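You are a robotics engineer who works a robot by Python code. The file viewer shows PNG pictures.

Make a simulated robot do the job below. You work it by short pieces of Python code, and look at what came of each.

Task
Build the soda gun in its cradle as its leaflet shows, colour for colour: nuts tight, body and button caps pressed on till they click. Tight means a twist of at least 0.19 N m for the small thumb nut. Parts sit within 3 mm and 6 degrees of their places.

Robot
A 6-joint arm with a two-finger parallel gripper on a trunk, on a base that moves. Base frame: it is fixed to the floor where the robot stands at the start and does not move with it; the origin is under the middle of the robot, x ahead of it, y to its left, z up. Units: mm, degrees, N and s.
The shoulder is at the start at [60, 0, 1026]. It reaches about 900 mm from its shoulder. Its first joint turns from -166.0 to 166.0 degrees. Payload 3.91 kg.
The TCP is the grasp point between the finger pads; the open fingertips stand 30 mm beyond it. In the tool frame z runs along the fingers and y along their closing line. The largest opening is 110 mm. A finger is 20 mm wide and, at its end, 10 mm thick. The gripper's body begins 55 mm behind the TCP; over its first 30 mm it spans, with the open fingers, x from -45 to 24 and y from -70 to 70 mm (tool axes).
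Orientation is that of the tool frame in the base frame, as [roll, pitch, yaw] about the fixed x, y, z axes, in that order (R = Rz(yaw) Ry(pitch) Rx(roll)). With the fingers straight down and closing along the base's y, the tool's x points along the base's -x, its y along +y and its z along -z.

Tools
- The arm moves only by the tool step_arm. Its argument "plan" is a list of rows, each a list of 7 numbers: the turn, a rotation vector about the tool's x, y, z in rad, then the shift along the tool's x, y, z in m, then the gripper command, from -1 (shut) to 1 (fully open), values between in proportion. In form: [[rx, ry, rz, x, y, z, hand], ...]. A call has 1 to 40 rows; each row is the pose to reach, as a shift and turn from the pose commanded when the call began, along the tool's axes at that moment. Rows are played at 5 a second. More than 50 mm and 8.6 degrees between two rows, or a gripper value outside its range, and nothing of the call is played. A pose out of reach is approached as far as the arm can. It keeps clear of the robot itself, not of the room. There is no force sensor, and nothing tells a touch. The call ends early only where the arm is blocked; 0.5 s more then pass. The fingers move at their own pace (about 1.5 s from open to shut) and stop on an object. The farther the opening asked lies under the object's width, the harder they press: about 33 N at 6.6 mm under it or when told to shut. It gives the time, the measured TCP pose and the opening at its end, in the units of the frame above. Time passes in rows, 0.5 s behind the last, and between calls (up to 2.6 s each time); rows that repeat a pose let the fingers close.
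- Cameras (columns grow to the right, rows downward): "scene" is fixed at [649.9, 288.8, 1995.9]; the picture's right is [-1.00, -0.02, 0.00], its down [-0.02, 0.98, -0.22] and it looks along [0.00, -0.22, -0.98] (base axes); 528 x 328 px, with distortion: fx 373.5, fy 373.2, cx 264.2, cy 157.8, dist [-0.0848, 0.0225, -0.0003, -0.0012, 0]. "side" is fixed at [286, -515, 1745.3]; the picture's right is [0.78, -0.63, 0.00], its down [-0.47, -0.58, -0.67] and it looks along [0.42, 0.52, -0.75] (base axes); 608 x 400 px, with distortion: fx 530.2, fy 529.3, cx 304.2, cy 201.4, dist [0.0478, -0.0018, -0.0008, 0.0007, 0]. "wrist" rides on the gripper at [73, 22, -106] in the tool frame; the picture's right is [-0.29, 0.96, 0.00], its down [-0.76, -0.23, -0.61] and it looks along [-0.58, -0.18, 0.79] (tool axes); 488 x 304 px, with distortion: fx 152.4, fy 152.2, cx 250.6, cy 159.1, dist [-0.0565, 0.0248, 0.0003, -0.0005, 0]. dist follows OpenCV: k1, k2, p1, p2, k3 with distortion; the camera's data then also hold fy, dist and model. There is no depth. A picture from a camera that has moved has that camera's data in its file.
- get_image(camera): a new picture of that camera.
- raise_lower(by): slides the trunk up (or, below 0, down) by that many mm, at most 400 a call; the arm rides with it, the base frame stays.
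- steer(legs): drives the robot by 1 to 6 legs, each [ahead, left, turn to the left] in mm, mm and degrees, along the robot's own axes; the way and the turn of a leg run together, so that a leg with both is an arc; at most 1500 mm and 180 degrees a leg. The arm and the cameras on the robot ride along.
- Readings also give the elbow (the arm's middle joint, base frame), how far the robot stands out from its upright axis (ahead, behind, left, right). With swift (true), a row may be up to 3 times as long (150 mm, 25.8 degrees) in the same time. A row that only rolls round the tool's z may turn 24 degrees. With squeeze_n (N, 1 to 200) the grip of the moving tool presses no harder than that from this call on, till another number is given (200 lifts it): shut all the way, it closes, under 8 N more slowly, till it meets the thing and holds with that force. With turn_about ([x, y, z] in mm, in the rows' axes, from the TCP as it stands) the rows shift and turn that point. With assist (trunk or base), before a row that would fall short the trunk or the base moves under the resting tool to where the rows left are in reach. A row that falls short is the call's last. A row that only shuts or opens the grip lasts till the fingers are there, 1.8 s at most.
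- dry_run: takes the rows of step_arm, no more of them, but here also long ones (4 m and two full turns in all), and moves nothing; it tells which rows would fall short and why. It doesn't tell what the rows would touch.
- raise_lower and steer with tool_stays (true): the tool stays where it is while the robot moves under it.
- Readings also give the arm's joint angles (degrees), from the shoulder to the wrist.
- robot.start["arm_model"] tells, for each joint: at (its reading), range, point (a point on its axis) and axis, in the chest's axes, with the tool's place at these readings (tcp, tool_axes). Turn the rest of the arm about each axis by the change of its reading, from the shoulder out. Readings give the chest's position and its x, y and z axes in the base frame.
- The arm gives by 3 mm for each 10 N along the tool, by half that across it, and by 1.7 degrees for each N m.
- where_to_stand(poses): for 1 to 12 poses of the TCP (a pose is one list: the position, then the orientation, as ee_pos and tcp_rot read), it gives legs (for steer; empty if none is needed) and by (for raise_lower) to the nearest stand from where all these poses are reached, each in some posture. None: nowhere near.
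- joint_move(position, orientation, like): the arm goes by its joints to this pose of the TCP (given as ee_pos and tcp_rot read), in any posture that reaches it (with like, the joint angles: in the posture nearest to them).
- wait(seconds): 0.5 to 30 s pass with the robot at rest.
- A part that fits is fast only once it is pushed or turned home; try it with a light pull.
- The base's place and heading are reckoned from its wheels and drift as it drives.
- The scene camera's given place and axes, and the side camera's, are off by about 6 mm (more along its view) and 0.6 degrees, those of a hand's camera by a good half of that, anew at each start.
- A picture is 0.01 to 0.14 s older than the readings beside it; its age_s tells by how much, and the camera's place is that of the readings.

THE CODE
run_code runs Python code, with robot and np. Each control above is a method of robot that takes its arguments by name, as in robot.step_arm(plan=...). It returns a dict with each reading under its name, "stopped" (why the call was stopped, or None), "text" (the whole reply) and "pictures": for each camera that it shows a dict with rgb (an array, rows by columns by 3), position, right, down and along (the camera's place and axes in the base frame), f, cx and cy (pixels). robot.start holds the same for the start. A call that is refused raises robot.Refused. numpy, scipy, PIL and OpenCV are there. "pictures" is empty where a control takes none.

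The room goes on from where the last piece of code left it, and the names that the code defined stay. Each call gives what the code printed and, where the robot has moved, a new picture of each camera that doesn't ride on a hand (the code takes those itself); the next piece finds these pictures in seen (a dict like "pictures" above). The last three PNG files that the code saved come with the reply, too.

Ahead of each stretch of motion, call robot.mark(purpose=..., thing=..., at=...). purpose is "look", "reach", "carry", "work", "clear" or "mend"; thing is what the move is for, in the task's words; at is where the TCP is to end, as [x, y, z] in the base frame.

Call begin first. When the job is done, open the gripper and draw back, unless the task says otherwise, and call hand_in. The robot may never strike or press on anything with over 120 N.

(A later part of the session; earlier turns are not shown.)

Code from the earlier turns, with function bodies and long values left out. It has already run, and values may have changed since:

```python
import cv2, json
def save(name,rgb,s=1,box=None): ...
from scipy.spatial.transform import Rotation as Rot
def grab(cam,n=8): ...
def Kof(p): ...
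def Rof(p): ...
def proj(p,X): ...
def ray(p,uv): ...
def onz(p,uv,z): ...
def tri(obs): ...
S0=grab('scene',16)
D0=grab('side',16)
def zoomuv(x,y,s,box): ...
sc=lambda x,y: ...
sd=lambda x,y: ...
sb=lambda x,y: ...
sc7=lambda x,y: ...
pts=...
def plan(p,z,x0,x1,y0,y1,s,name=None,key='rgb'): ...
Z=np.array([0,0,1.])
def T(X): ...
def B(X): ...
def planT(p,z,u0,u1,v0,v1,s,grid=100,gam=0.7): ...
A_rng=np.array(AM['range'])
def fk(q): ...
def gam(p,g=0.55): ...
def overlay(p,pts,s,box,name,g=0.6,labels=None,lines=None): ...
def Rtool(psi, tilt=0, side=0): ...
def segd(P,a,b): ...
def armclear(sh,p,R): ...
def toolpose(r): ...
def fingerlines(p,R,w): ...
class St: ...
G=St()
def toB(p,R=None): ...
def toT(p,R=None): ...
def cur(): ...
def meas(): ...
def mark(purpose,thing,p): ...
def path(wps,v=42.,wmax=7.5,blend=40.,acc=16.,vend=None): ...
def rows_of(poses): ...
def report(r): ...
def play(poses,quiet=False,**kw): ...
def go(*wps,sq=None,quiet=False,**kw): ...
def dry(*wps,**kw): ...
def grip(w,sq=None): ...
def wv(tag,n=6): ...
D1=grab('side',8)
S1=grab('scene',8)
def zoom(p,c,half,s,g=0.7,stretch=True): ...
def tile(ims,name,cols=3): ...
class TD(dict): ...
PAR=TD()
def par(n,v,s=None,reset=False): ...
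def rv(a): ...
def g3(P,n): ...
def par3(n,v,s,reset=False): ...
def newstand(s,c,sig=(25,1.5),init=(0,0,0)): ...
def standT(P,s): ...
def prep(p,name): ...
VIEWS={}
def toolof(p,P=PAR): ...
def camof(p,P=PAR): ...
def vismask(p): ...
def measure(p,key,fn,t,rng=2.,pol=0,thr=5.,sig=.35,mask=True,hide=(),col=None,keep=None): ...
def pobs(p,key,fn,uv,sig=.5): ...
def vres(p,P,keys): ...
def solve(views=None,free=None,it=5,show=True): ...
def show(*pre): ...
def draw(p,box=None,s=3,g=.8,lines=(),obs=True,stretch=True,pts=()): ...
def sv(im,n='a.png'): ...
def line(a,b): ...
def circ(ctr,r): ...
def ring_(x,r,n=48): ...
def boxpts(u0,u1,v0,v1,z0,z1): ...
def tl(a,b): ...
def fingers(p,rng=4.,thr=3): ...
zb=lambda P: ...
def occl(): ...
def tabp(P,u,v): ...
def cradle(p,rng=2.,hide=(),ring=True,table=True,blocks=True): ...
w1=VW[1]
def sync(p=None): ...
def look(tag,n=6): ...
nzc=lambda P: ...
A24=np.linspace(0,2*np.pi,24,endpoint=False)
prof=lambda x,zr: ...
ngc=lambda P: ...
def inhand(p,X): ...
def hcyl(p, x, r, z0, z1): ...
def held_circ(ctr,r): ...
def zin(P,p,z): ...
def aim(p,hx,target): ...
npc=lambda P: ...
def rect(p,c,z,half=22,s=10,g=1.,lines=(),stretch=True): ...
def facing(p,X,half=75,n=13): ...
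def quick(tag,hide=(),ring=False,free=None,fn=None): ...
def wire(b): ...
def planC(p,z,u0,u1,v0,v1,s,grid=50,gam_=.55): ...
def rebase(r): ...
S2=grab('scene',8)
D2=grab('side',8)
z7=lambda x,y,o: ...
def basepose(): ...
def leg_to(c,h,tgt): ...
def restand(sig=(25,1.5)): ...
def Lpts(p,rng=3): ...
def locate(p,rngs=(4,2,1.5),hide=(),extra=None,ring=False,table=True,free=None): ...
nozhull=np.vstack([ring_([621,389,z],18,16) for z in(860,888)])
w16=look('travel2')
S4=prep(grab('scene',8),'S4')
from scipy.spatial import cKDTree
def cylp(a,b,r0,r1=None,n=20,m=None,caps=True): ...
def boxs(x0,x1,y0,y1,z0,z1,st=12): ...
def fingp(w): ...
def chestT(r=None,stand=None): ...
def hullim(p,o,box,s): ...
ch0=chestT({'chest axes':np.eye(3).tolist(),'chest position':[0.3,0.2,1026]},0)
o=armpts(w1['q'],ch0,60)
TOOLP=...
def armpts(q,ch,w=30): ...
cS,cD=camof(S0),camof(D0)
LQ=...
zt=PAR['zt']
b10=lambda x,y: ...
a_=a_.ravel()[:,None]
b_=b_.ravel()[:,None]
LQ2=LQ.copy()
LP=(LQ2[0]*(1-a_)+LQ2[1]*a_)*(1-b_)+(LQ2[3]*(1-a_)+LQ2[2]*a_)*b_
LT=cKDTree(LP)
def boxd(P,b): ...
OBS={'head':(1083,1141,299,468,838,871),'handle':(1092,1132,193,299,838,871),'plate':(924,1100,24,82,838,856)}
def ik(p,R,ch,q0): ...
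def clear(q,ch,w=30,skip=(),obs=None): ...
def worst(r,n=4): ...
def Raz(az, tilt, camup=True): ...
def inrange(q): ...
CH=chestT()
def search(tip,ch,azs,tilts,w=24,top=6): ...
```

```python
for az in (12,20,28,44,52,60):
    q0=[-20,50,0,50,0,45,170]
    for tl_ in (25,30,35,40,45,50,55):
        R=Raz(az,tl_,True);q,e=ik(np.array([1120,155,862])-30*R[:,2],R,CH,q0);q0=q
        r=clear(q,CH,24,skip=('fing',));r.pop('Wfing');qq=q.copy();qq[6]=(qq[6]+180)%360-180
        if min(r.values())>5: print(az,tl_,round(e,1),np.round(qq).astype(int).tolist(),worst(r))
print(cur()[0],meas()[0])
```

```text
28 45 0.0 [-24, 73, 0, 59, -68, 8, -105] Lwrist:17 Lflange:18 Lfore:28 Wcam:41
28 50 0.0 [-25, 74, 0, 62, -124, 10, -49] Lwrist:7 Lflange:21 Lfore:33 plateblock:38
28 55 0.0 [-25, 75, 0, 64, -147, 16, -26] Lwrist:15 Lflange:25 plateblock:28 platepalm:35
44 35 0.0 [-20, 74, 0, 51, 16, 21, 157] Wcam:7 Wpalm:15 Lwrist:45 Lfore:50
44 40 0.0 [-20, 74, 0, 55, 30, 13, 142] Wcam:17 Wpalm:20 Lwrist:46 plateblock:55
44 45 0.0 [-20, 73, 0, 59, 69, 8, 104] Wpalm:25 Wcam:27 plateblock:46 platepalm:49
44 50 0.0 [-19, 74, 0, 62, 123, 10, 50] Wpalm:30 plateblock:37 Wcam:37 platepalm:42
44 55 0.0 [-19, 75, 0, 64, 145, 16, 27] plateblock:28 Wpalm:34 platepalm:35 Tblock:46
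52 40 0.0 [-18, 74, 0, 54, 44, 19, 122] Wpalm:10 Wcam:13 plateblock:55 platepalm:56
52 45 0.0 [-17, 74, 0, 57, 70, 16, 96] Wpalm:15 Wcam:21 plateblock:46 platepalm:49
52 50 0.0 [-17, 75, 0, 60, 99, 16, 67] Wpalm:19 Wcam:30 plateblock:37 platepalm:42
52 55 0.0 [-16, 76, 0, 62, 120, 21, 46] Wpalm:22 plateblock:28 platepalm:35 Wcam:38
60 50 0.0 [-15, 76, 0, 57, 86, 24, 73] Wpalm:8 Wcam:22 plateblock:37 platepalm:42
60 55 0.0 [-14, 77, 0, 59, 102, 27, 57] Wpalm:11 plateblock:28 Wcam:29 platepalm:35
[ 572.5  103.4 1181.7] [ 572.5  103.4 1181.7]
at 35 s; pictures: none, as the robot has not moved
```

```python
def ev(tip,az,tl_,ch,w=24,obs=None,q0=[-20,60,0,45,50,25,100],pop=('Wfing',)):
    R=Raz(az,tl_,True);q,e=ik(np.array(tip,float)-30*R[:,2],R,ch,q0)
    r=clear(q,ch,w,skip=('fing',),obs=obs)
    for k in pop: r.pop(k)
    return (min(r.values()) if e<1 else -99,az,tl_,np.round(q).astype(int).tolist(),worst(r))
for dz in (0,-60,-120):
    ch=(CH[0],CH[1]+[0,0,dz]);print('dz',dz)
    for x in sorted([ev([1113,314,880],a,t,ch) for a in(62,64,66,68) for t in(60,63,66,69)],key=lambda a:-a[0])[:2]: print(' stud',round(x[0]),*x[1:])
    for a,t in((44,42),(47,45)): x=ev([1120,155,862],a,t,ch);print(' diff',round(x[0]),*x[1:])
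    ob={'head':(1048,1106,204,373,838,871),'handle':(1057,1097,98,204,838,871),'plate':OBS['plate']}
    for t in(35,40,45): x=ev([1077,250,850],90,t,ch,70,ob);print(' side',round(x[0]),*x[1:])
    for a in(100,130): x=ev([621,389,900],a,44,ch);print(' ring',round(x[0]),*x[1:])
    x=ev([621,284,892],90,40,ch);print(' place',round(x[0]),*x[1:])
```

```text
dz 0
 stud 14 64 66 [-25, 89, 0, 33, 105, 24, 63] Lfore:14 handleblock:15 Wpalm:18 handlepalm:22
 stud 14 66 63 [-25, 89, 0, 31, 91, 24, 76] Wpalm:14 Lfore:16 handleblock:17 handlepalm:26
 diff 21 44 42 [-20, 73, 0, 57, 41, 11, 132] Wcam:21 Wpalm:22 Lwrist:46 plateblock:52
 diff 21 47 45 [-19, 74, 0, 58, 70, 11, 100] Wpalm:21 Wcam:25 plateblock:46 platepalm:49
 side 18 90 35 [-21, 90, 0, 18, 35, 55, 109] Wpalm:18 Lfore:35 handlepalm:35 handleblock:37
 side 18 90 40 [-20, 89, 0, 23, 43, 52, 102] Wpalm:18 handleblock:28 handlepalm:29 headpalm:39
 side 18 90 45 [-19, 89, 0, 26, 51, 50, 94] Wpalm:18 handleblock:19 handlepalm:22 headpalm:38
 ring 104 100 44 [-62, 63, 0, 74, 86, 16, 77] Tblock:104 Tpalm:106 Tflange:141 Lpalm:145
 ring 104 130 44 [-56, 69, 0, 59, 60, 44, 77] Tblock:104 Tpalm:106 Lpalm:119 Lblock:139
 place 103 90 40 [-63, 55, 0, 96, 140, 13, 29] Tblock:103 Tpalm:104 Tflange:141 Tcam:190
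dz -60
 stud 14 64 66 [-25, 81, 0, 39, 99, 23, 69] Lfore:14 handleblock:15 Wpalm:18 handlepalm:22
 stud 14 66 63 [-25, 81, 0, 36, 85, 25, 82] Wpalm:14 Lfore:16 handleblock:17 handlepalm:26
 diff 22 44 42 [-20, 66, 0, 59, 29, 14, 144] Wcam:22 Wpalm:22 Lwrist:49 plateblock:52
 diff 21 47 45 [-19, 67, 0, 61, 51, 13, 119] Wpalm:21 Wcam:25 plateblock:46 platepalm:49
 side 18 90 35 [-21, 83, 0, 22, 34, 58, 111] Wpalm:18 handlepalm:35 Lfore:36 handleblock:37
 side 18 90 40 [-20, 82, 0, 27, 41, 54, 104] Wpalm:18 handleblock:28 handlepalm:29 headpalm:39
 side 18 90 45 [-19, 81, 0, 30, 49, 52, 97] Wpalm:18 handleblock:19 handlepalm:22 headpalm:38
 ring 104 100 44 [-62, 56, 0, 76, 67, 18, 96] Tblock:104 Tpalm:106 Tflange:141 Lpalm:145
 ring 104 130 44 [-56, 63, 0, 61, 56, 47, 83] Tblock:104 Tpalm:106 Lpalm:119 Lblock:139
 place 103 90 40 [-63, 46, 0, 97, 108, 9, 62] Tblock:103 Tpalm:104 Tflange:141 Twrist:187
dz -120
 stud 15 64 66 [-25, 75, 0, 42, 90, 23, 79] handleblock:15 Lfore:15 Wpalm:18 handlepalm:22
 stud 14 66 63 [-25, 75, 0, 39, 77, 25, 91] Wpalm:14 handleblock:17 Lfore:17 handlepalm:26
 diff 21 44 42 [-20, 60, 0, 60, 21, 19, 152] Wcam:21 Wpalm:22 plateblock:52 Lwrist:52
 diff 21 47 45 [-19, 60, 0, 62, 37, 17, 134] Wpalm:21 Wcam:25 plateblock:46 platepalm:49
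 side 18 90 35 [-21, 77, 0, 23, 32, 62, 114] Wpalm:18 handlepalm:35 Wwrist:36 handleblock:37
 side 18 90 40 [-20, 76, 0, 28, 39, 57, 108] Wpalm:18 handleblock:28 handlepalm:29 Wwrist:39
 side 18 90 45 [-19, 75, 0, 32, 47, 55, 101] Wpalm:18 handleblock:19 handlepalm:22 headpalm:38
 ring 104 100 44 [-62, 49, 0, 75, 51, 21, 114] Tblock:104 Tpalm:106 Tflange:141 Lpalm:145
 ring 104 130 44 [-56, 57, 0, 60, 51, 51, 90] Tblock:104 Tpalm:106 Lpalm:119 Lblock:139
 place 103 90 40 [-63, 38, 0, 97, 55, 10, 115] Tblock:103 Tpalm:104 Tflange:141 Twrist:187
at 35 s; pictures: none, as the robot has not moved
```

```python
def tipP(tip,R): return np.array(tip,float)-30*R[:,2]
def check(poses,obs=None,held=None,every=1,q0=None,pop=()):
    q=np.array(q0 if q0 is not None else G.last['joint angles'],float);ch=chestT();mn={};dq=0;Q=[]
    for i,(p,R,w) in enumerate(poses):
        q2,e=ik(p,R,ch,q);dq=max(dq,abs(q2-q).max());q=q2;Q.append(q.copy())
        if e>1: print('row',i,'ik err',round(e,1))
        if i%every and i!=len(poses)-1: continue
        r=clear(q,ch,w,obs=obs)
        if held is not None:
            v=held@R.T+p;r['Lheld']=LT.query(v)[0].min()-2;r['Wheld']=1157-v[:,0].max();r['Theld']=v[:,2].min()-838
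            for n,b in (OBS if obs is None else obs).items(): r[n+'held']=boxd(v,b)
        for k,v in r.items():
            if k not in pop and(k not in mn or v<mn[k][0]): mn[k]=(v,i)
    Q=np.array(Q);print(len(poses),'rows; max dq',round(dq),'qmin',Q.min(0).round().tolist(),'qmax',Q.max(0).round().tolist(),'end',q.round().tolist())
    print('  ',' '.join(f'{k}:{v[0]:.0f}@{v[1]}' for k,v in sorted(mn.items(),key=lambda a:a[1][0])[:7]));return q
sync(w16)
Rd=Raz(47,44)
wp=[([730,30,1120],Rtool(125,-5),30),([900,10,1040],Raz(62,28),26),(tipP([1078,112,915],Rd),Rd,26)]
ps=path(wp,blend=90,v=42);q=check(ps)
check([(tipP([1078+42*t,112+43*t,915-50*t],Rd),Rd,26) for t in np.linspace(0,1,6)],q0=q)
print(robot.dry_run(plan=rows_of(ps))['text'])
```

```text
true-cmd [0.23, 0.13, -1.32] rot [-0.02, -0.03, 0.05]
26 rows; max dq 12 qmin [-68.0, 14.0, 0.0, 75.0, 0.0, 11.0, 70.0] qmax [-17.0, 61.0, 0.0, 103.0, 86.0, 74.0, 120.0] end [-17.0, 61.0, 0.0, 75.0, 86.0, 11.0, 82.0]
   Lpalm:31@22 Lfing:49@21 platefing:53@25 Wfing:57@25 Wpalm:62@25 Wcam:65@25 Lcam:66@22
6 rows; max dq 6 qmin [-19.0, 61.0, 0.0, 58.0, 61.0, 11.0, 82.0] qmax [-17.0, 73.0, 0.0, 75.0, 86.0, 11.0, 109.0] end [-19.0, 73.0, 0.0, 58.0, 61.0, 11.0, 109.0]
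   Wfing:15@5 handlefing:17@5 Tfing:20@5 Wpalm:20@5 Wcam:23@5 Lpalm:37@0 platefing:42@2
every row is in reach
at 35 s; pictures: scene, side
```

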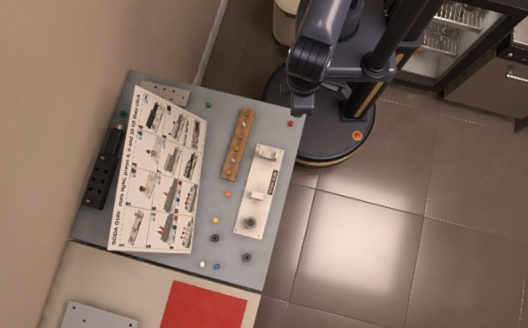

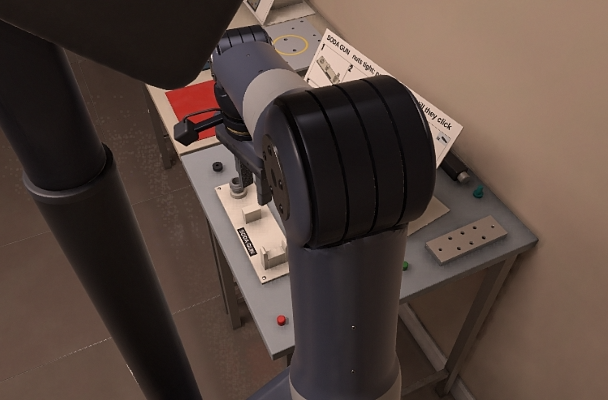

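```python
wp=[([730,20,1120],Rtool(125,-5),30),([915,-10,1035],Raz(62,28),26),(tipP([1078,112,915],Rd),Rd,26)]
ps=path(wp,blend=90,v=42);q=check(ps)
mark('reach','diffuser',tipP([1120,155,862],Rd))
play(ps)
w17=look('diff1')
BW=lambda b:wire(boxpts(*b))
sv(draw(w17,None,3.2,g=.55,obs=False,lines=BW(OBS['head'])+BW(OBS['handle'])+[ring_([1120.5,155,838],10.5),np.array([[1157,v,838] for v in range(0,560,20)]),np.array([LQ[1]*t+LQ[2]*(1-t) for t in np.linspace(0,1,20)])]))
```

```text
26 rows; max dq 11 qmin [-68.0, 13.0, 0.0, 75.0, 0.0, 11.0, 70.0] qmax [-15.0, 61.0, 0.0, 104.0, 86.0, 74.0, 115.0] end [-17.0, 61.0, 0.0, 75.0, 86.0, 11.0, 82.0]
   Lpalm:36@23 platefing:53@25 Wfing:57@25 Wpalm:62@25 Lfing:63@21 Wcam:65@25 Lflange:70@25
t 40.4 meas [1065.4   96.4  936.2] err [ 1.6 -0.4 -0.4] rot [0.1, 0.1, -0.18] w 25.9 q [-17, 61, 0, 76, 87, 11, 81]
at 40 s; pictures: scene, side, a.png
```

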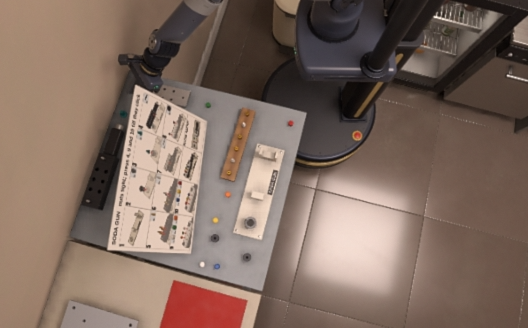

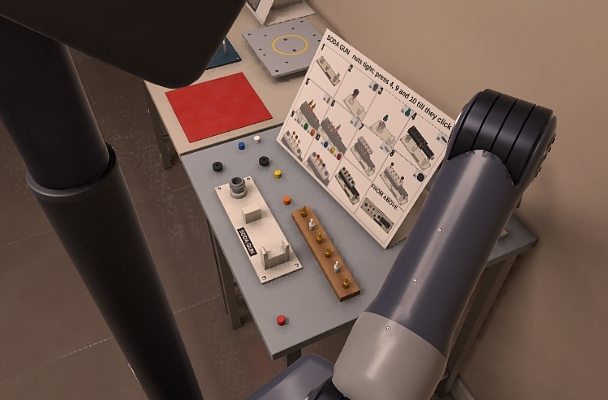

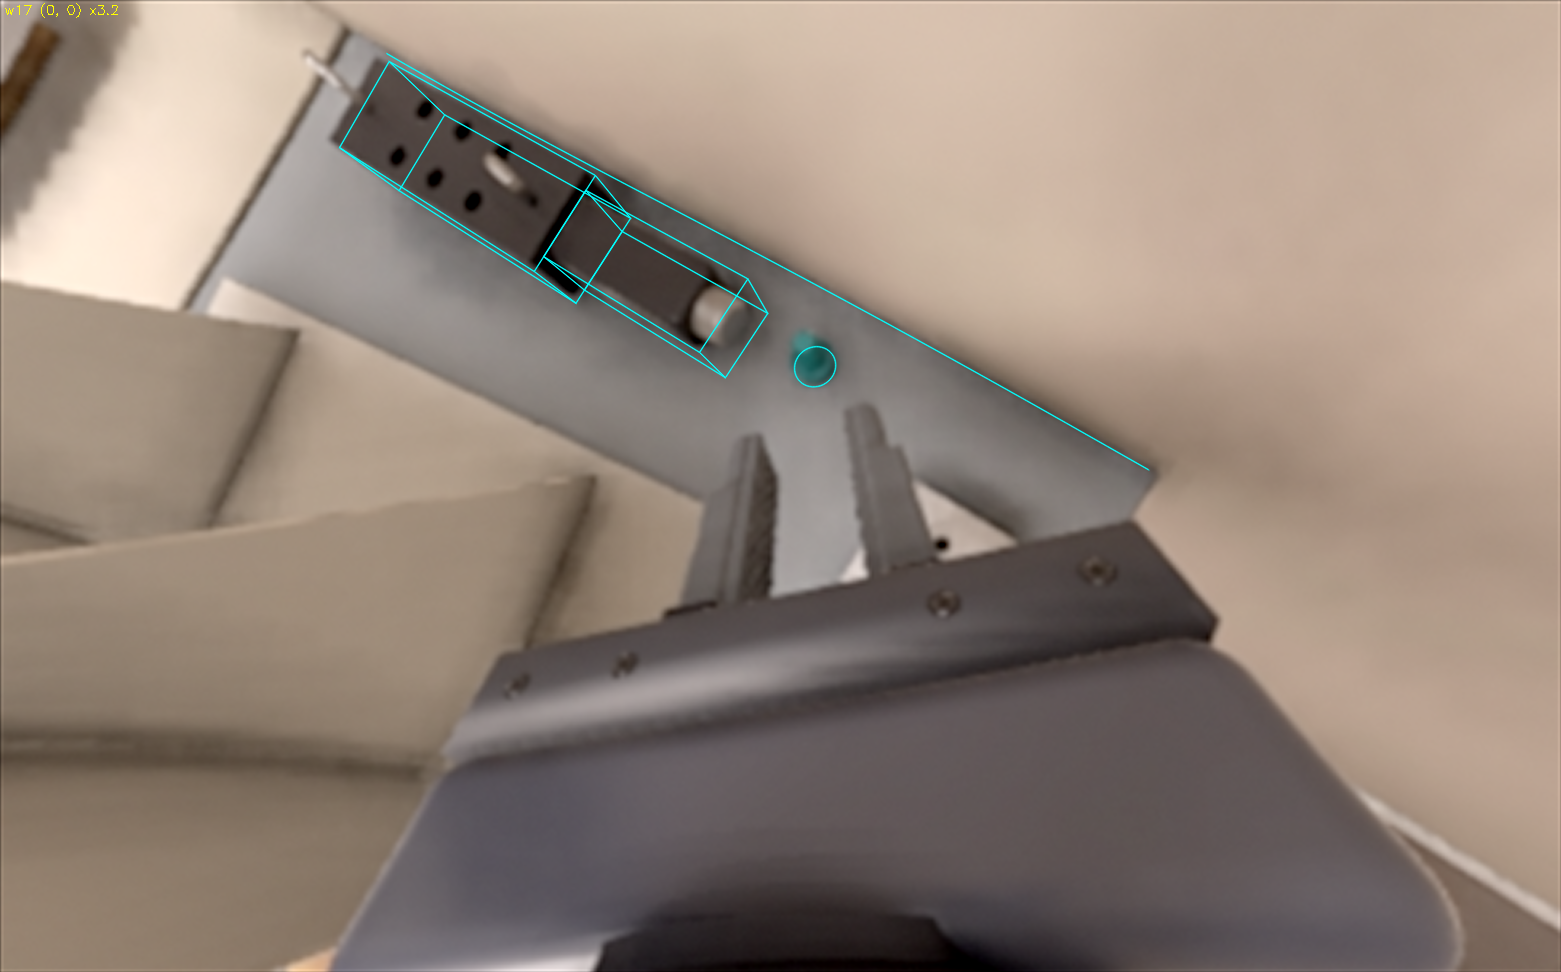

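```python
c=camof(w17);z3=lambda x,y:zoomuv(x,y,3.2,(0,0))
nL=LQ[0]-LQ[1];nL[2]=0;nL/=np.linalg.norm(nL)
def onplane(c,uv,x0,n): d=ray(c,uv)[0];return c['position']+d*((x0-c['position'])@n)/(d@n)
GUS=[]
for foot,up,front in(((595,477),(5,560),(530,640)),((298,331),(5,283),(210,522))):
    f=onz(c,z3(*foot),841)[0];u_=onplane(c,z3(*up),f,nL);print('rib',f,u_,onz(c,z3(*front),841)[0]);GUS.append((f,u_))
print('base corner',onz(c,z3(228,278),841),onz(c,z3(700,500),841),'table corner',onz(c,z3(1158,474),838))
nP=np.cross(LQ[1]-LQ[2],nL);nP/=np.linalg.norm(nP);ex=[]
for f,u_ in GUS:
    d=u_-f;top=f+d*((LQ[1]-f)@nP)/(d@nP);hd=np.cross(nL,Z);fr=f+hd*((LQ[1]-f)@nP)/(hd@nP);print('top',top,'front',fr)
    for a in np.linspace(0,1,60):
        for b in np.linspace(0,1-a,max(2,int(50*(1-a)))): ex.append(f+a*(top-f)+b*(fr-f))
LT=cKDTree(np.vstack([LP,ex]))
tile([draw(w17,([1120,155,850],18,18),14,obs=False),draw(w17,([1113,320,880],30,18),14,obs=False,g=.45)],'a.png')
sv(draw(w17,([1113,330,870],80,60),9,obs=False,g=.45),'b.png')
```

```text
rib [1009.4  224.3  841. ] [ 963.6  216.5 1002.9] [916.  204.9 841. ]
rib [967.5 475.2 841. ] [942.3 470.8 928.7] [828.9 452.  841. ]
base corner [[966.6 554.8 841. ]] [[1032.5  166.   841. ]] table corner [[1157.4   -4.   838. ]]
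top [ 948.2  213.9 1057.4] front [826.2 193.  841. ]
top [ 905.3  464.5 1057.2] front [783.4 443.7 841. ]
at 40 s; pictures: b.png
```

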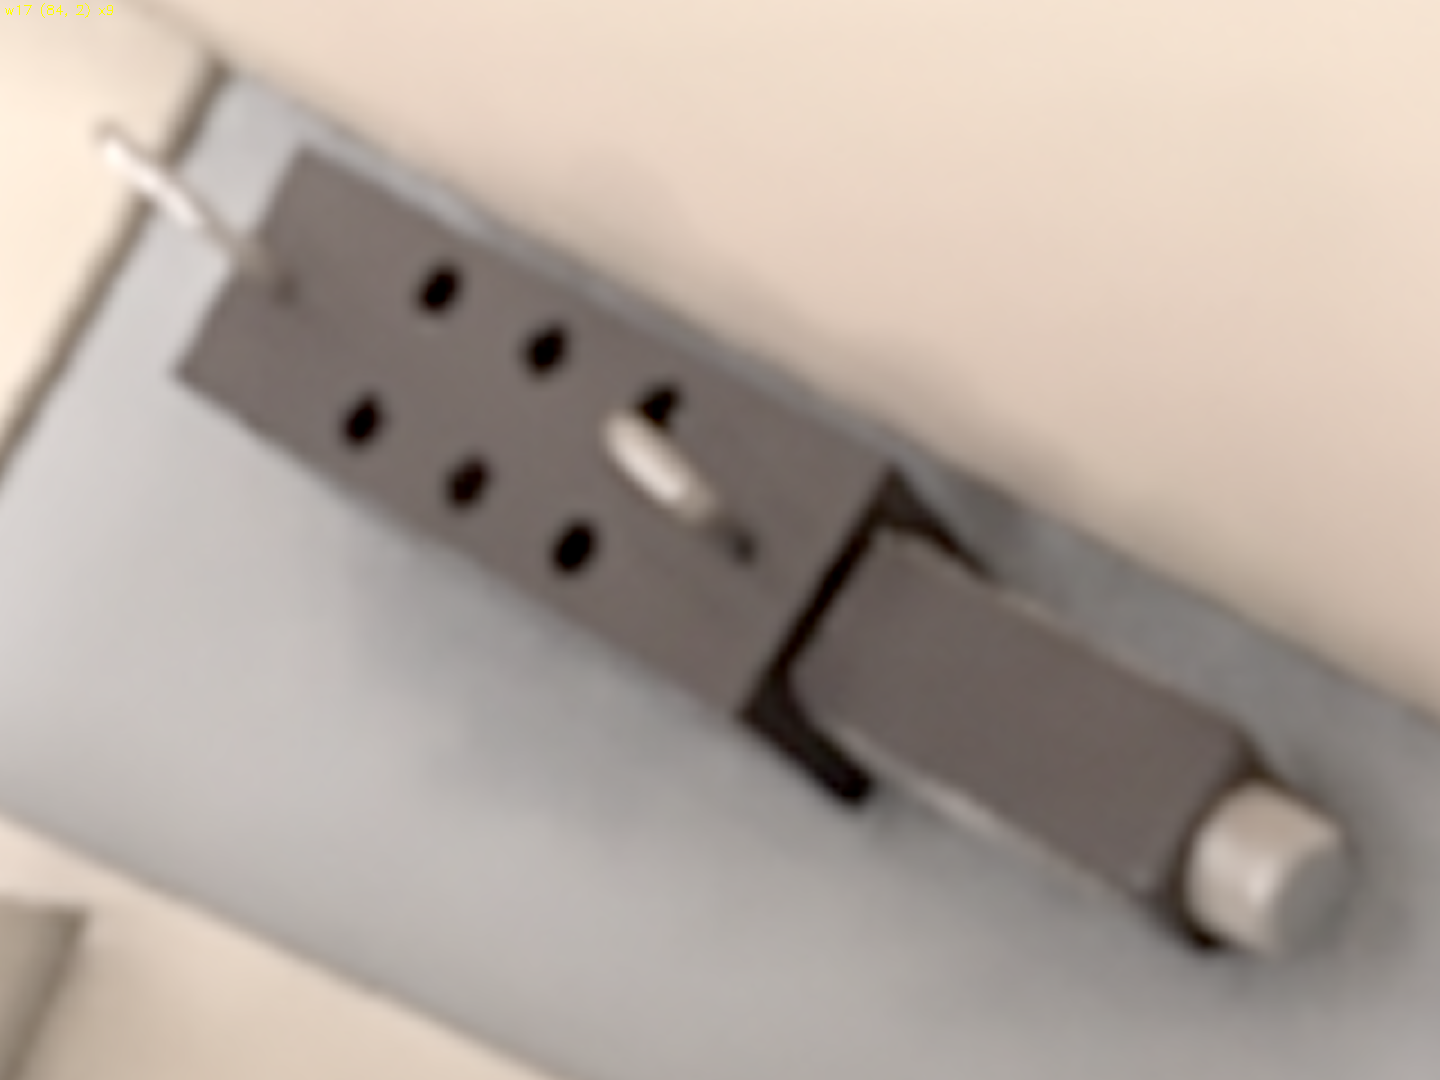

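```python
def revsil(p,key,frame,prof,rng=2.,col=None,pol=0,thr=4,hide=(),mask=True,n=24,sig=.35,only=None):
    """outline of a turned part. frame(P,c)->(origin, axes); prof(P)->[(z0,r0,z1,r1)..]"""
    c=camof(p);o,Rm=frame(PAR,c);segs=prof(PAR);tt=np.linspace(0,2*np.pi,90)
    cir=lambda o,Rm,z,r,t:o+np.c_[r*np.cos(t),r*np.sin(t),z+0*t]@Rm.T
    hulls=[cv2.convexHull(proj(c,np.vstack([cir(o,Rm,s[0],s[1],tt),cir(o,Rm,s[2],s[3],tt)])).astype(np.float32)) for s in segs]
    keep=lambda q,X:np.array([max(cv2.pointPolygonTest(h,(float(a),float(b)),True) for h in hulls)<.12 for a,b in q])
    for k in [k for k in p['obs'] if k.startswith(key+'_')]: p['obs'].pop(k)
    N=0
    for i,s in enumerate(segs):
        if only is not None and i not in only: continue
        for e in(0,2):
            def fn(P,c,t,i=i,e=e): o,Rm=frame(P,c);s=prof(P)[i];return cir(o,Rm,s[e],s[e+1],t)
            N+=measure(p,f'{key}_{i}{e}',fn,np.linspace(0,2*np.pi,n,endpoint=False),rng,pol,thr,sig,mask,hide,col,keep)
        for sg in(-1,1):
            def fn(P,c,t,i=i,sg=sg):
                o,Rm=frame(P,c);s=prof(P)[i];d=Rm.T@(c['position']-o);a=np.arctan2(d[1],d[0])+sg*np.arccos(min(1,s[1]/np.hypot(d[0],d[1])))
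                t=t if sg>0 else 1-t
                return cir(o,Rm,s[0]+(s[2]-s[0])*t,s[1]+(s[3]-s[1])*t,a+0*t)
            L=np.linalg.norm(np.diff(proj(c,fn(PAR,c,np.array([0,1.]))),axis=0))
            if L>2.5: N+=measure(p,f'{key}_{i}s{sg}',fn,np.linspace(.12,.88,int(min(12,L/1.3))),rng,pol,thr,sig,mask,hide,col,keep)
    return N
def revlines(o,Rm,segs):
    tt=np.linspace(0,2*np.pi,40);return [o+np.c_[r*np.cos(tt),r*np.sin(tt),z+0*tt]@Rm.T for s in segs for z,r in(s[:2],s[2:])]
I3=np.eye(3)
for n,v,s in[('d_r',10.3,1),('d_t',5,1.5),('d_sr',5,1),('d_h',28,3),('d0u',1120.5,None),('d0v',155,None)]: par(n,v,s)
dprof=lambda P:[(0,P['d_r'],P['d_t'],P['d_r']),(P['d_t'],P['d_sr'],P['d_h'],P['d_sr'])]
d0=lambda P,c:(np.array([P['d0u'],P['d0v'],P['zt']]),I3)
TEAL=[1,-.6,-.4]
for n,v,s in[('b_hw',28,None),('b_hl',85,None),('b_h',36,3),('b_px',15,None),('b_py',32,None),('b_y0',0,3),('b_sy',69,None),('b_sh',32,5),('b_sr',3,1),('b_hr',5,1)]: par(n,v,s)
def bposeP(k,u,v,a=0,sig=None):
    par(k+'u',u,sig,True);par(k+'v',v,sig,True);par(k+'a',a,3,True)
    return lambda P,c:(np.array([P[k+'u'],P[k+'v'],P['zt']+P['b_h']]),rv([0,0,P[k+'a']]))
B0=bposeP('B0',1111,383.5)
def holeL(P,i,j): return np.array([i*P['b_px'],j*P['b_py']+P['b_y0'],0])   # i=+1 far row, j=+1 nozzle end
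def studhull(fr,s,r=4,c=None):
    o,Rm=fr(PAR,c);return np.vstack([ring_([0,s*PAR['b_sy'],z],r,10) for z in(0,PAR['b_sh'])])@Rm.T+o
def body(p,fr,rng=2.,hide=(),holes=True,edges='nfle',studs=True,skip=(),sig=.35,ethr=3):
    c=camof(p);H=list(hide)+[studhull(fr,s,c=c) for s in(-1,1)];n=0
    W=lambda P,c,L:(lambda o,Rm:L@Rm.T+o)(*fr(P,c))
    for i in(-1,1):
        for j in(-1,0,1):
            if holes and (i,j) not in skip: n+=measure(p,f'bh{i}{j}',lambda P,c,t,i=i,j=j:W(P,c,holeL(P,i,j)+P['b_hr']*np.c_[np.cos(t),np.sin(t),0*t]),np.linspace(0,2*np.pi,12,endpoint=False),rng,1,2,sig,hide=H)
    for k,a,b,N in[('n',(-1,-1),(-1,1),20),('l',(-1,1),(1,1),8),('f',(1,1),(1,-1),20),('e',(1,-1),(-1,-1),8)]:
        if k in edges:
            n+=measure(p,'be'+k,lambda P,c,t,a=a,b=b:W(P,c,np.c_[(a[0]+(b[0]-a[0])*t)*P['b_hw'],(a[1]+(b[1]-a[1])*t)*P['b_hl'],0*t]),np.linspace(.08,.92,N),rng,0,ethr,sig*1.5,hide=H)
    if studs:
        for s in(-1,1):
            def sf(P,c,s=s): o,Rm=fr(P,c);return o+Rm@[0,s*P['b_sy'],0],Rm
            n+=revsil(p,f'bs{s}',sf,lambda P:[(16,P['b_sr'],P['b_sh'],P['b_sr'])],rng,thr=5,hide=hide,n=12,sig=.6)
            for k in(f'bs{s}_00',): p['obs'].pop(k,None)
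    return n
def blines(fr,c=None):
    o,Rm=fr(PAR,c);P=PAR
    L=wire(boxpts(-P['b_hw'],P['b_hw'],-P['b_hl'],P['b_hl'],-P['b_h'],0))+[ring_(holeL(P,i,j),P['b_hr']) for i in(-1,1) for j in(-1,0,1)]+[ring_([0,s*P['b_sy'],z],P['b_sr']) for s in(-1,1) for z in(0,P['b_sh'])]
    return [l@Rm.T+o for l in L]
def backedge(p,rng=2,hide=()):
    return measure(p,'tb',line(lambda P:tabp(P,P['t_u1'],180),lambda P:tabp(P,P['t_u1'],0)),np.linspace(0,1,20),rng,0,3,.5,col=[1,0,-1],hide=hide)
par('t_u1',1157,None,True)
keyv=lambda:[v for v in VIEWS.values() if v['obs'] and v['name'] not in('w6','w7','w8','w9','w10','w11','w12')]
for rg in(3,2,1.5):
    print(body(w17,B0,rg),body(S0,B0,min(rg,1.5),edges='l',studs=False,sig=.5),[revsil(p_,'d',d0,dprof,min(rg,2),TEAL,thr=2) for p_ in(w17,D0,S0)],backedge(w17,rg),backedge(S0,1.5),backedge(D0,2),fingers(w17,1.5))
    solve(keyv(),it=3)
show('b_','B0','d_','d0','t_u1','he','zt','w17','s2')
sv(draw(w17,([1113,300,870],100,60),7.5,g=.45),'b.png')
tile([draw(p_,([1120,155,850],16,16),15,lines=revlines(*d0(PAR,None),dprof(PAR))) for p_ in(w17,D0,S0)],'a.png')
```

```text
169 80 [41, 44, 40] 20 20 19 {'in-1': 10, 'tipx-1': 4, 'tipy-1': 3, 'out-1': 4, 'tipy1': 3, 'out1': 4}
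S0:0.14/452 D0:0.11/395 w1:0.13/179 w0:0.12/33 w2:0.10/135 w3:0.10/108 w4:0.10/205 w5:0.10/147 w13:0.09/136 w15:0.13/120 w16:0.19/176 w17:0.19/246
172 80 [36, 42, 40] 20 20 20 {'in-1': 10, 'tipx-1': 4, 'tipy-1': 3, 'out-1': 4, 'tipy1': 3, 'out1': 4}
S0:0.13/452 D0:0.11/394 w1:0.13/179 w0:0.12/33 w2:0.10/135 w3:0.10/108 w4:0.10/205 w5:0.10/147 w13:0.09/136 w15:0.13/120 w16:0.19/176 w17:0.17/240
171 80 [36, 42, 40] 20 20 20 {'in-1': 10, 'tipx-1': 4, 'tipy-1': 3, 'out-1': 4, 'tipy1': 3, 'out1': 4}
S0:0.13/452 D0:0.11/394 w1:0.13/179 w0:0.12/33 w2:0.09/135 w3:0.10/108 w4:0.10/205 w5:0.10/147 w13:0.09/136 w15:0.13/120 w16:0.19/176 w17:0.16/241
hetx=5.83(0.30) hety=-0.46(0.19) hetz=-5.37(0.80) herx=0.21(0.07) hery=-0.01(0.07) herz=-0.16(0.06) zt=838.68(0.92) t_u1=1156.68(0.90) b_r=285.00(0.00) b_z=200.00(0.00) s2u=11.41(0.74) s2v=5.47(0.83) s2a=-0.11(0.10) s2z=-0.77(0.53) w17tx=-0.18(0.52) w17ty=-0.34(0.52) w17tz=-0.26(0.53) w17rx=-0.01(0.09) w17ry=0.05(0.09) w17rz=0.05(0.09) d_r=10.33(0.14) d_t=6.94(0.69) d_sr=5.21(0.20) d_h=25.16(0.62) d0u=1119.69(0.80) d0v=153.77(0.58) b_hw=28.08(0.23) b_hl=85.27(0.39) b_h=36.07(0.73) b_px=15.07(0.12) b_py=32.03(0.19) b_y0=0.48(0.33) b_sy=68.57(0.53) b_sh=27.87(0.33) b_sr=2.42(0.21) b_hr=5.11(0.09) B0u=1110.08(0.83) B0v=384.67(0.67) B0a=0.75(0.16)
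at 40 s; pictures: b.png, a.png
```

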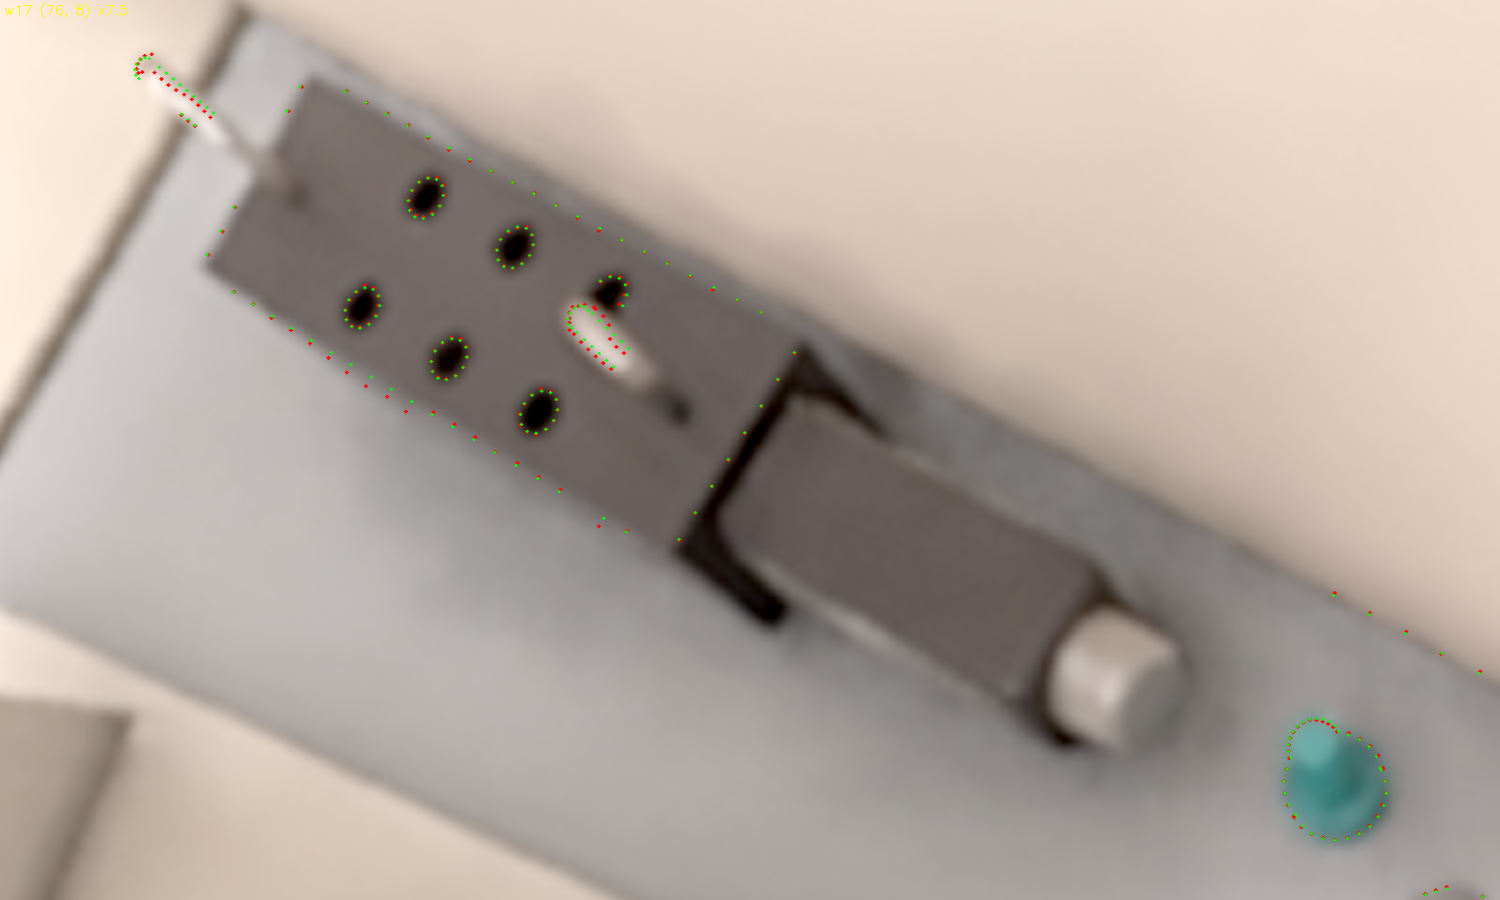

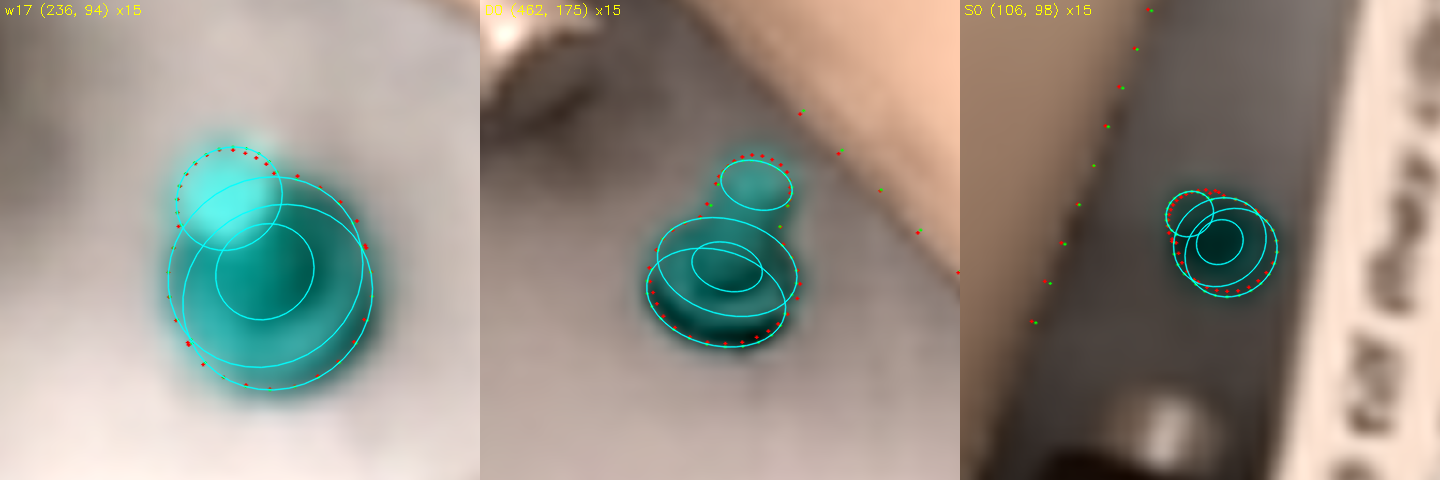

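```python
OBS={'head':(1081,1139,299,470,838,875),'handle':(1091,1132,192,299,838,871),'plate':(924,1100,24,82,838,856)}
sync(w17);zt=PAR['zt']
fw=np.array([np.cos(np.radians(47)),np.sin(np.radians(47)),0])
tipd=np.array([PAR['d0u'],PAR['d0v'],zt+26-11+6.9])+5.7*fw
wp=[(tipP(tipd-fw*12+[0,0,22],Rd),Rd,24),(tipP(tipd,Rd),Rd,22)]
ps=path(wp,v=20,acc=8,blend=10);check(ps);play(ps)
w18=look('diff2')
def fit18(p,rg,fr=d0):
    body(p,B0,rg,studs=False);revsil(p,'d',fr,dprof,min(rg,2.5),TEAL,thr=2);backedge(p,rg)
for rg in(3,2,1.5): fit18(w18,rg);solve([w17,w18],lambda k:k.startswith(('w18','w17','d0','B0')),show=False)
fingers(w18,1.5);w18['obs'].pop('Fin-1');w18['obs'].pop('Ftipx-1');solve(keyv(),it=2)
show('d_','d0','zt')
t,R=toolof(w18);print('stem top in hand',inhand(w18,[PAR['d0u'],PAR['d0v'],PAR['zt']+PAR['d_h']]),'low corner',t+R@[-10,0,30])
sv(draw(w18,([1120,155,850],40,35),12,g=.6))
```

```text
true-cmd [1.29, -0.34, -1.17] rot [0.04, 0.13, -0.02]
7 rows; max dq 8 qmin [-19.0, 61.0, 0.0, 57.0, 60.0, 11.0, 82.0] qmax [-17.0, 74.0, 0.0, 75.0, 86.0, 11.0, 110.0] end [-19.0, 74.0, 0.0, 57.0, 60.0, 11.0, 110.0]
   Wfing:13@6 handlefing:14@6 Tfing:16@6 Wpalm:17@6 Wcam:20@6 Lpalm:39@0 platefing:45@6
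t 43.1 meas [1110.3  143.2  882.5] err [0.9 0.5 0.3] rot [-0.32, 0.1, 0.05] w 22.4 q [-19, 74, 0, 57, 57, 11, 113] 
S0:0.13/452 D0:0.11/394 w1:0.13/179 w0:0.12/33 w2:0.10/135 w3:0.10/108 w4:0.10/205 w5:0.09/147 w13:0.09/136 w15:0.13/120 w16:0.20/176 w17:0.18/241 w18:0.11/157
zt=839.01(0.90) d_r=10.25(0.13) d_t=7.23(0.68) d_sr=5.28(0.19) d_h=25.49(0.61) d0u=1119.14(0.74) d0v=153.86(0.58)
stem top in hand [-2.8  1.  22.4] low corner [1118.5  154.5  854. ]
at 43 s; pictures: scene, side, a.png
```

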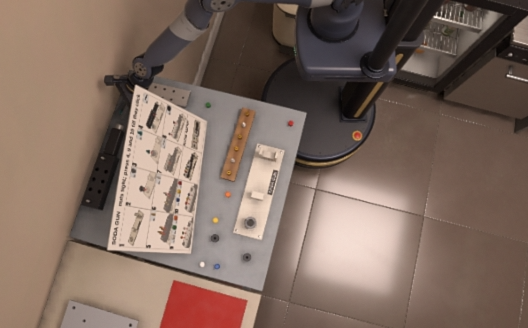

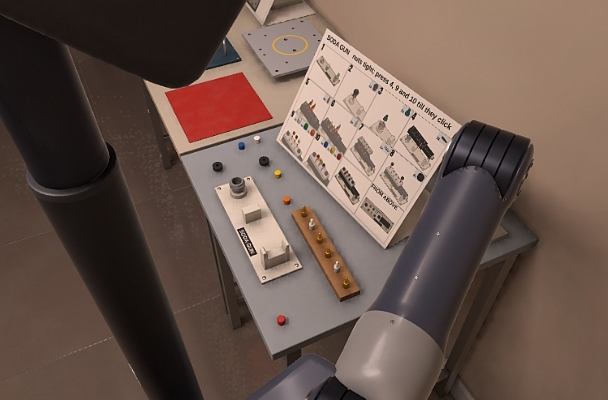

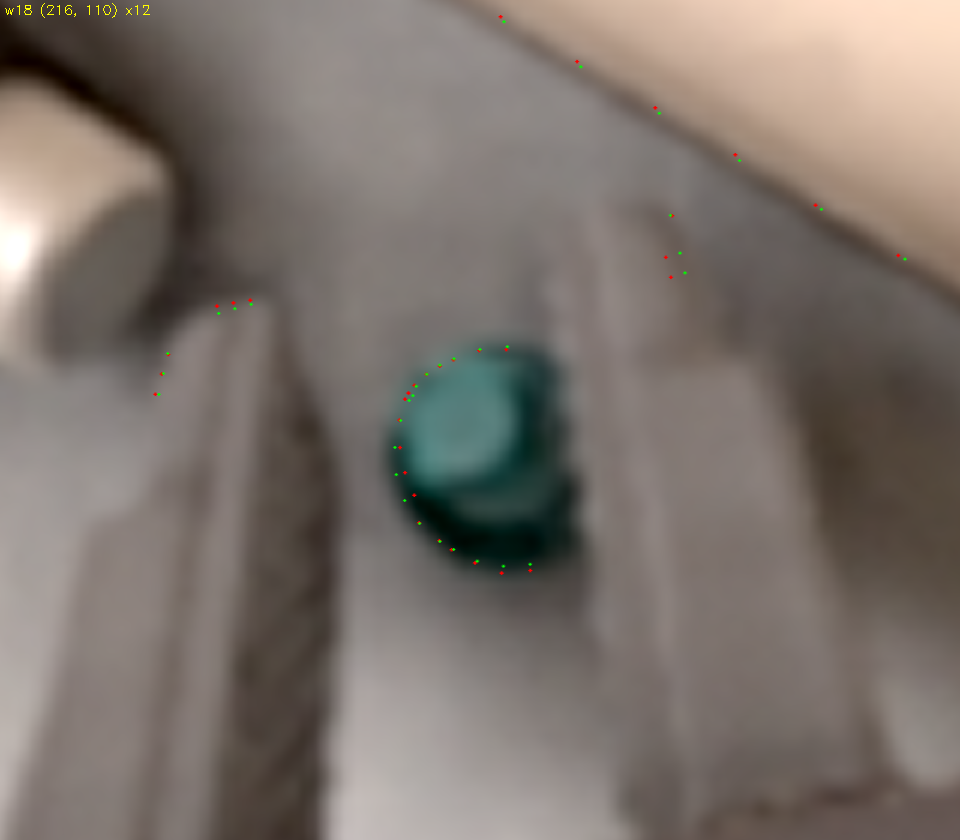

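```python
x,R=cur();play([(x+R[:,1]*.7,R,18),(x+R[:,1]*.7,R,18)][:1]+[(x+R[:,1]*.7,R,0)])
w19=look('diff3')
for rg in(3,2,1.5): body(w19,B0,rg,studs=False);backedge(w19,rg);solve([w19],lambda k:k.startswith('w19'),show=False)
par('d1u',PAR['d0u'],2);par('d1v',PAR['d0v'],2)
d1=lambda P,c:(np.array([P['d1u'],P['d1v'],P['zt']]),I3)
sv(draw(w19,([1120,155,850],25,25),18,g=.6,lines=revlines(*d1(PAR,None),dprof(PAR))))
print(inhand(w19,[PAR['d0u'],PAR['d0v'],PAR['zt']]))
```

```text
t 44.0 meas [1110.9  143.   882.5] err [1.  0.7 0.3] rot [0.0, 0.29, -0.1] w 10.6 q [-19, 74, 0, 57, 58, 12, 112] 
[-20.9   0.6  40.5]
at 44 s; pictures: scene, side, a.png
```

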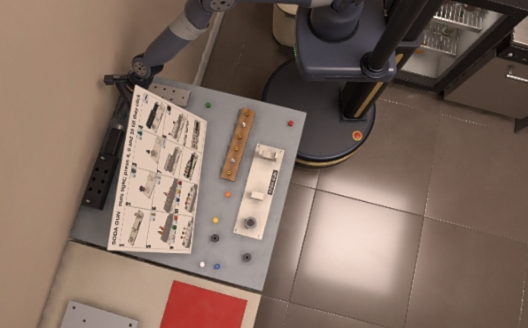

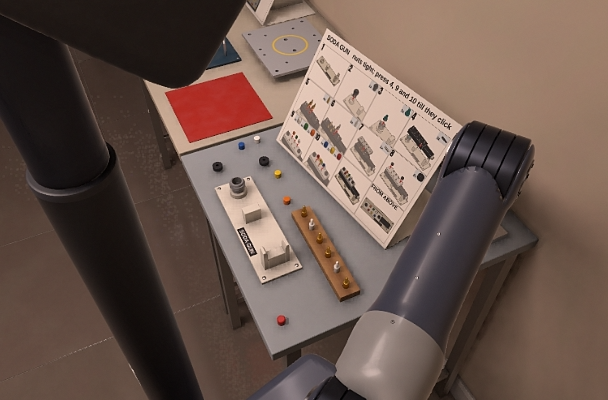

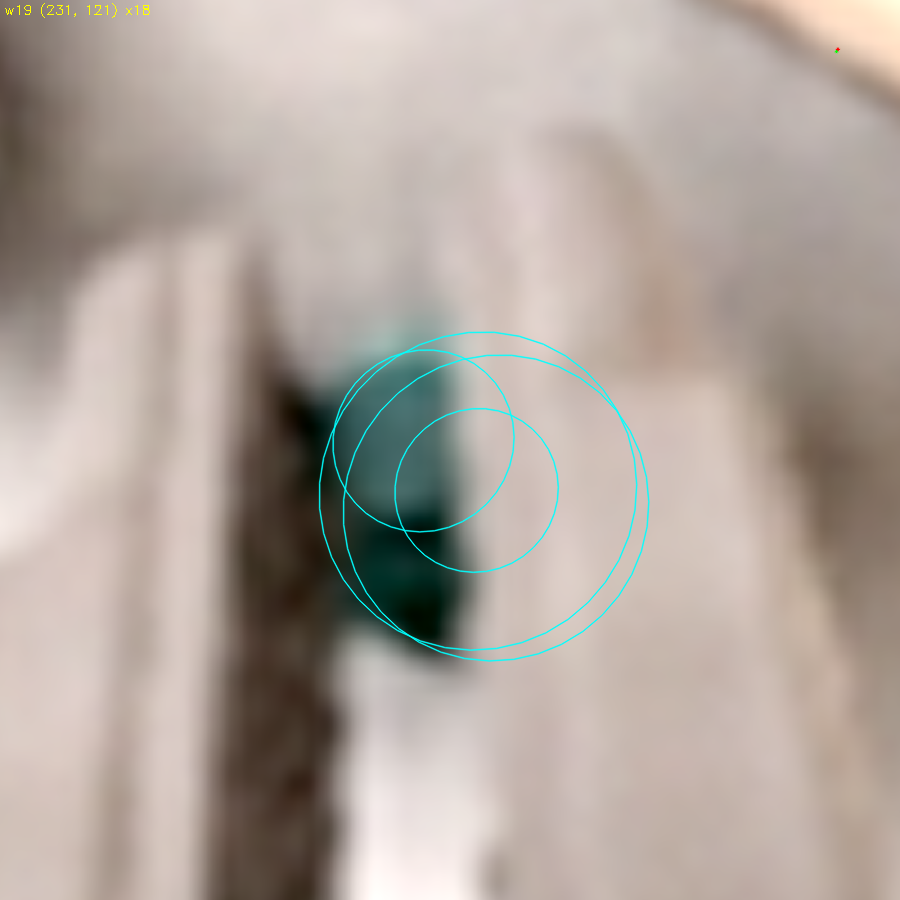

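```python
hd=inhand(w19,[PAR['d0u'],PAR['d0v'],PAR['zt']]);hd[1]=0;hd_up=toolof(w19)[1].T@Z
sync(w19)
OBS.update(rack=(700,747,35,278,838,882),fork=(590,652,155,181,838,900),block=(601,641,291,315,838,882),noz=(603,639,371,407,838,888))
Rn=Raz(115,44);fn_=np.array([np.cos(np.radians(115)),np.sin(np.radians(115)),0])
footP=lambda X,R,h=None:np.array(X,float)-R@(hd if h is None else h)
x,R=cur()
wp=[(x+[-6,-6,30],),(tipP([1060,85,930],Rd),Rd),([915,-25,1015],Raz(60,40)),([730,110,1000],Raz(92,44)),(footP(np.array([621,389,915])-fn_*28,Rn),Rn)]
ps=path(wp,blend=70,v=42);check(ps,held=hd+ring_([0,0,0],11,8),pop=('Theld','Tfing'))
mark('carry','diffuser',footP([621,389,876],Rn))
play(ps)
w20=look('diff4')
par('np_z',887.5,1.5,True);par('np_u',621,.4,True);par('np_v',389,.4,True)
def nozrim(p,rg,hide=()): return measure(p,'nzi',circ(npc,lambda P:P['n_ri']),A24,min(rg,3),pol=1,thr=2.5,hide=hide)
def heldD(p):
    t,R=toolof(p);up=R@hd_up;return np.vstack([ring_(t+R@hd+up*z,r,12) for z,r in((0,10.5),(7,10.5),(26,5.5))])
for p_ in(D2,S2): nozrim(p_,1.5)
locate(w20,hide=[nozhull,heldD(w20)],extra=lambda p,rg:nozrim(p,rg,[heldD(p)]))
sv(draw(w20,None,3.2,g=.7))
```

```text
true-cmd [1.17, 1.18, -0.35] rot [0.08, 0.31, 0.01]
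22 rows; max dq 19 qmin [-57.0, 33.0, 0.0, 58.0, 58.0, 11.0, 43.0] qmax [-11.0, 73.0, 0.0, 117.0, 103.0, 31.0, 112.0] end [-57.0, 59.0, 0.0, 74.0, 69.0, 31.0, 80.0]
   Wpalm:18@0 Wcam:21@0 Wfing:22@0 handlefing:23@0 nozheld:23@21 handleheld:30@0 Wheld:30@0
t 49.0 meas [638.9 350.5 961. ] err [ 0.5 -1.2  2.3] rot [0.12, -0.02, -0.12] w 10.6 q [-57, 59, 0, 74, 68, 31, 80] 
w20 {'near': 4, 'left': 12, 'far': 9, 'right': 0, 'l1': 0, 'l2': 0, 'l3': 0, 'tf': 24, 'tr': 0} res 0.06
s2u=11.42(0.28) s2v=5.73(0.36) s2a=-0.02(0.04) s2z=-0.88(0.30)
at 49 s; pictures: scene, side, a.png
```

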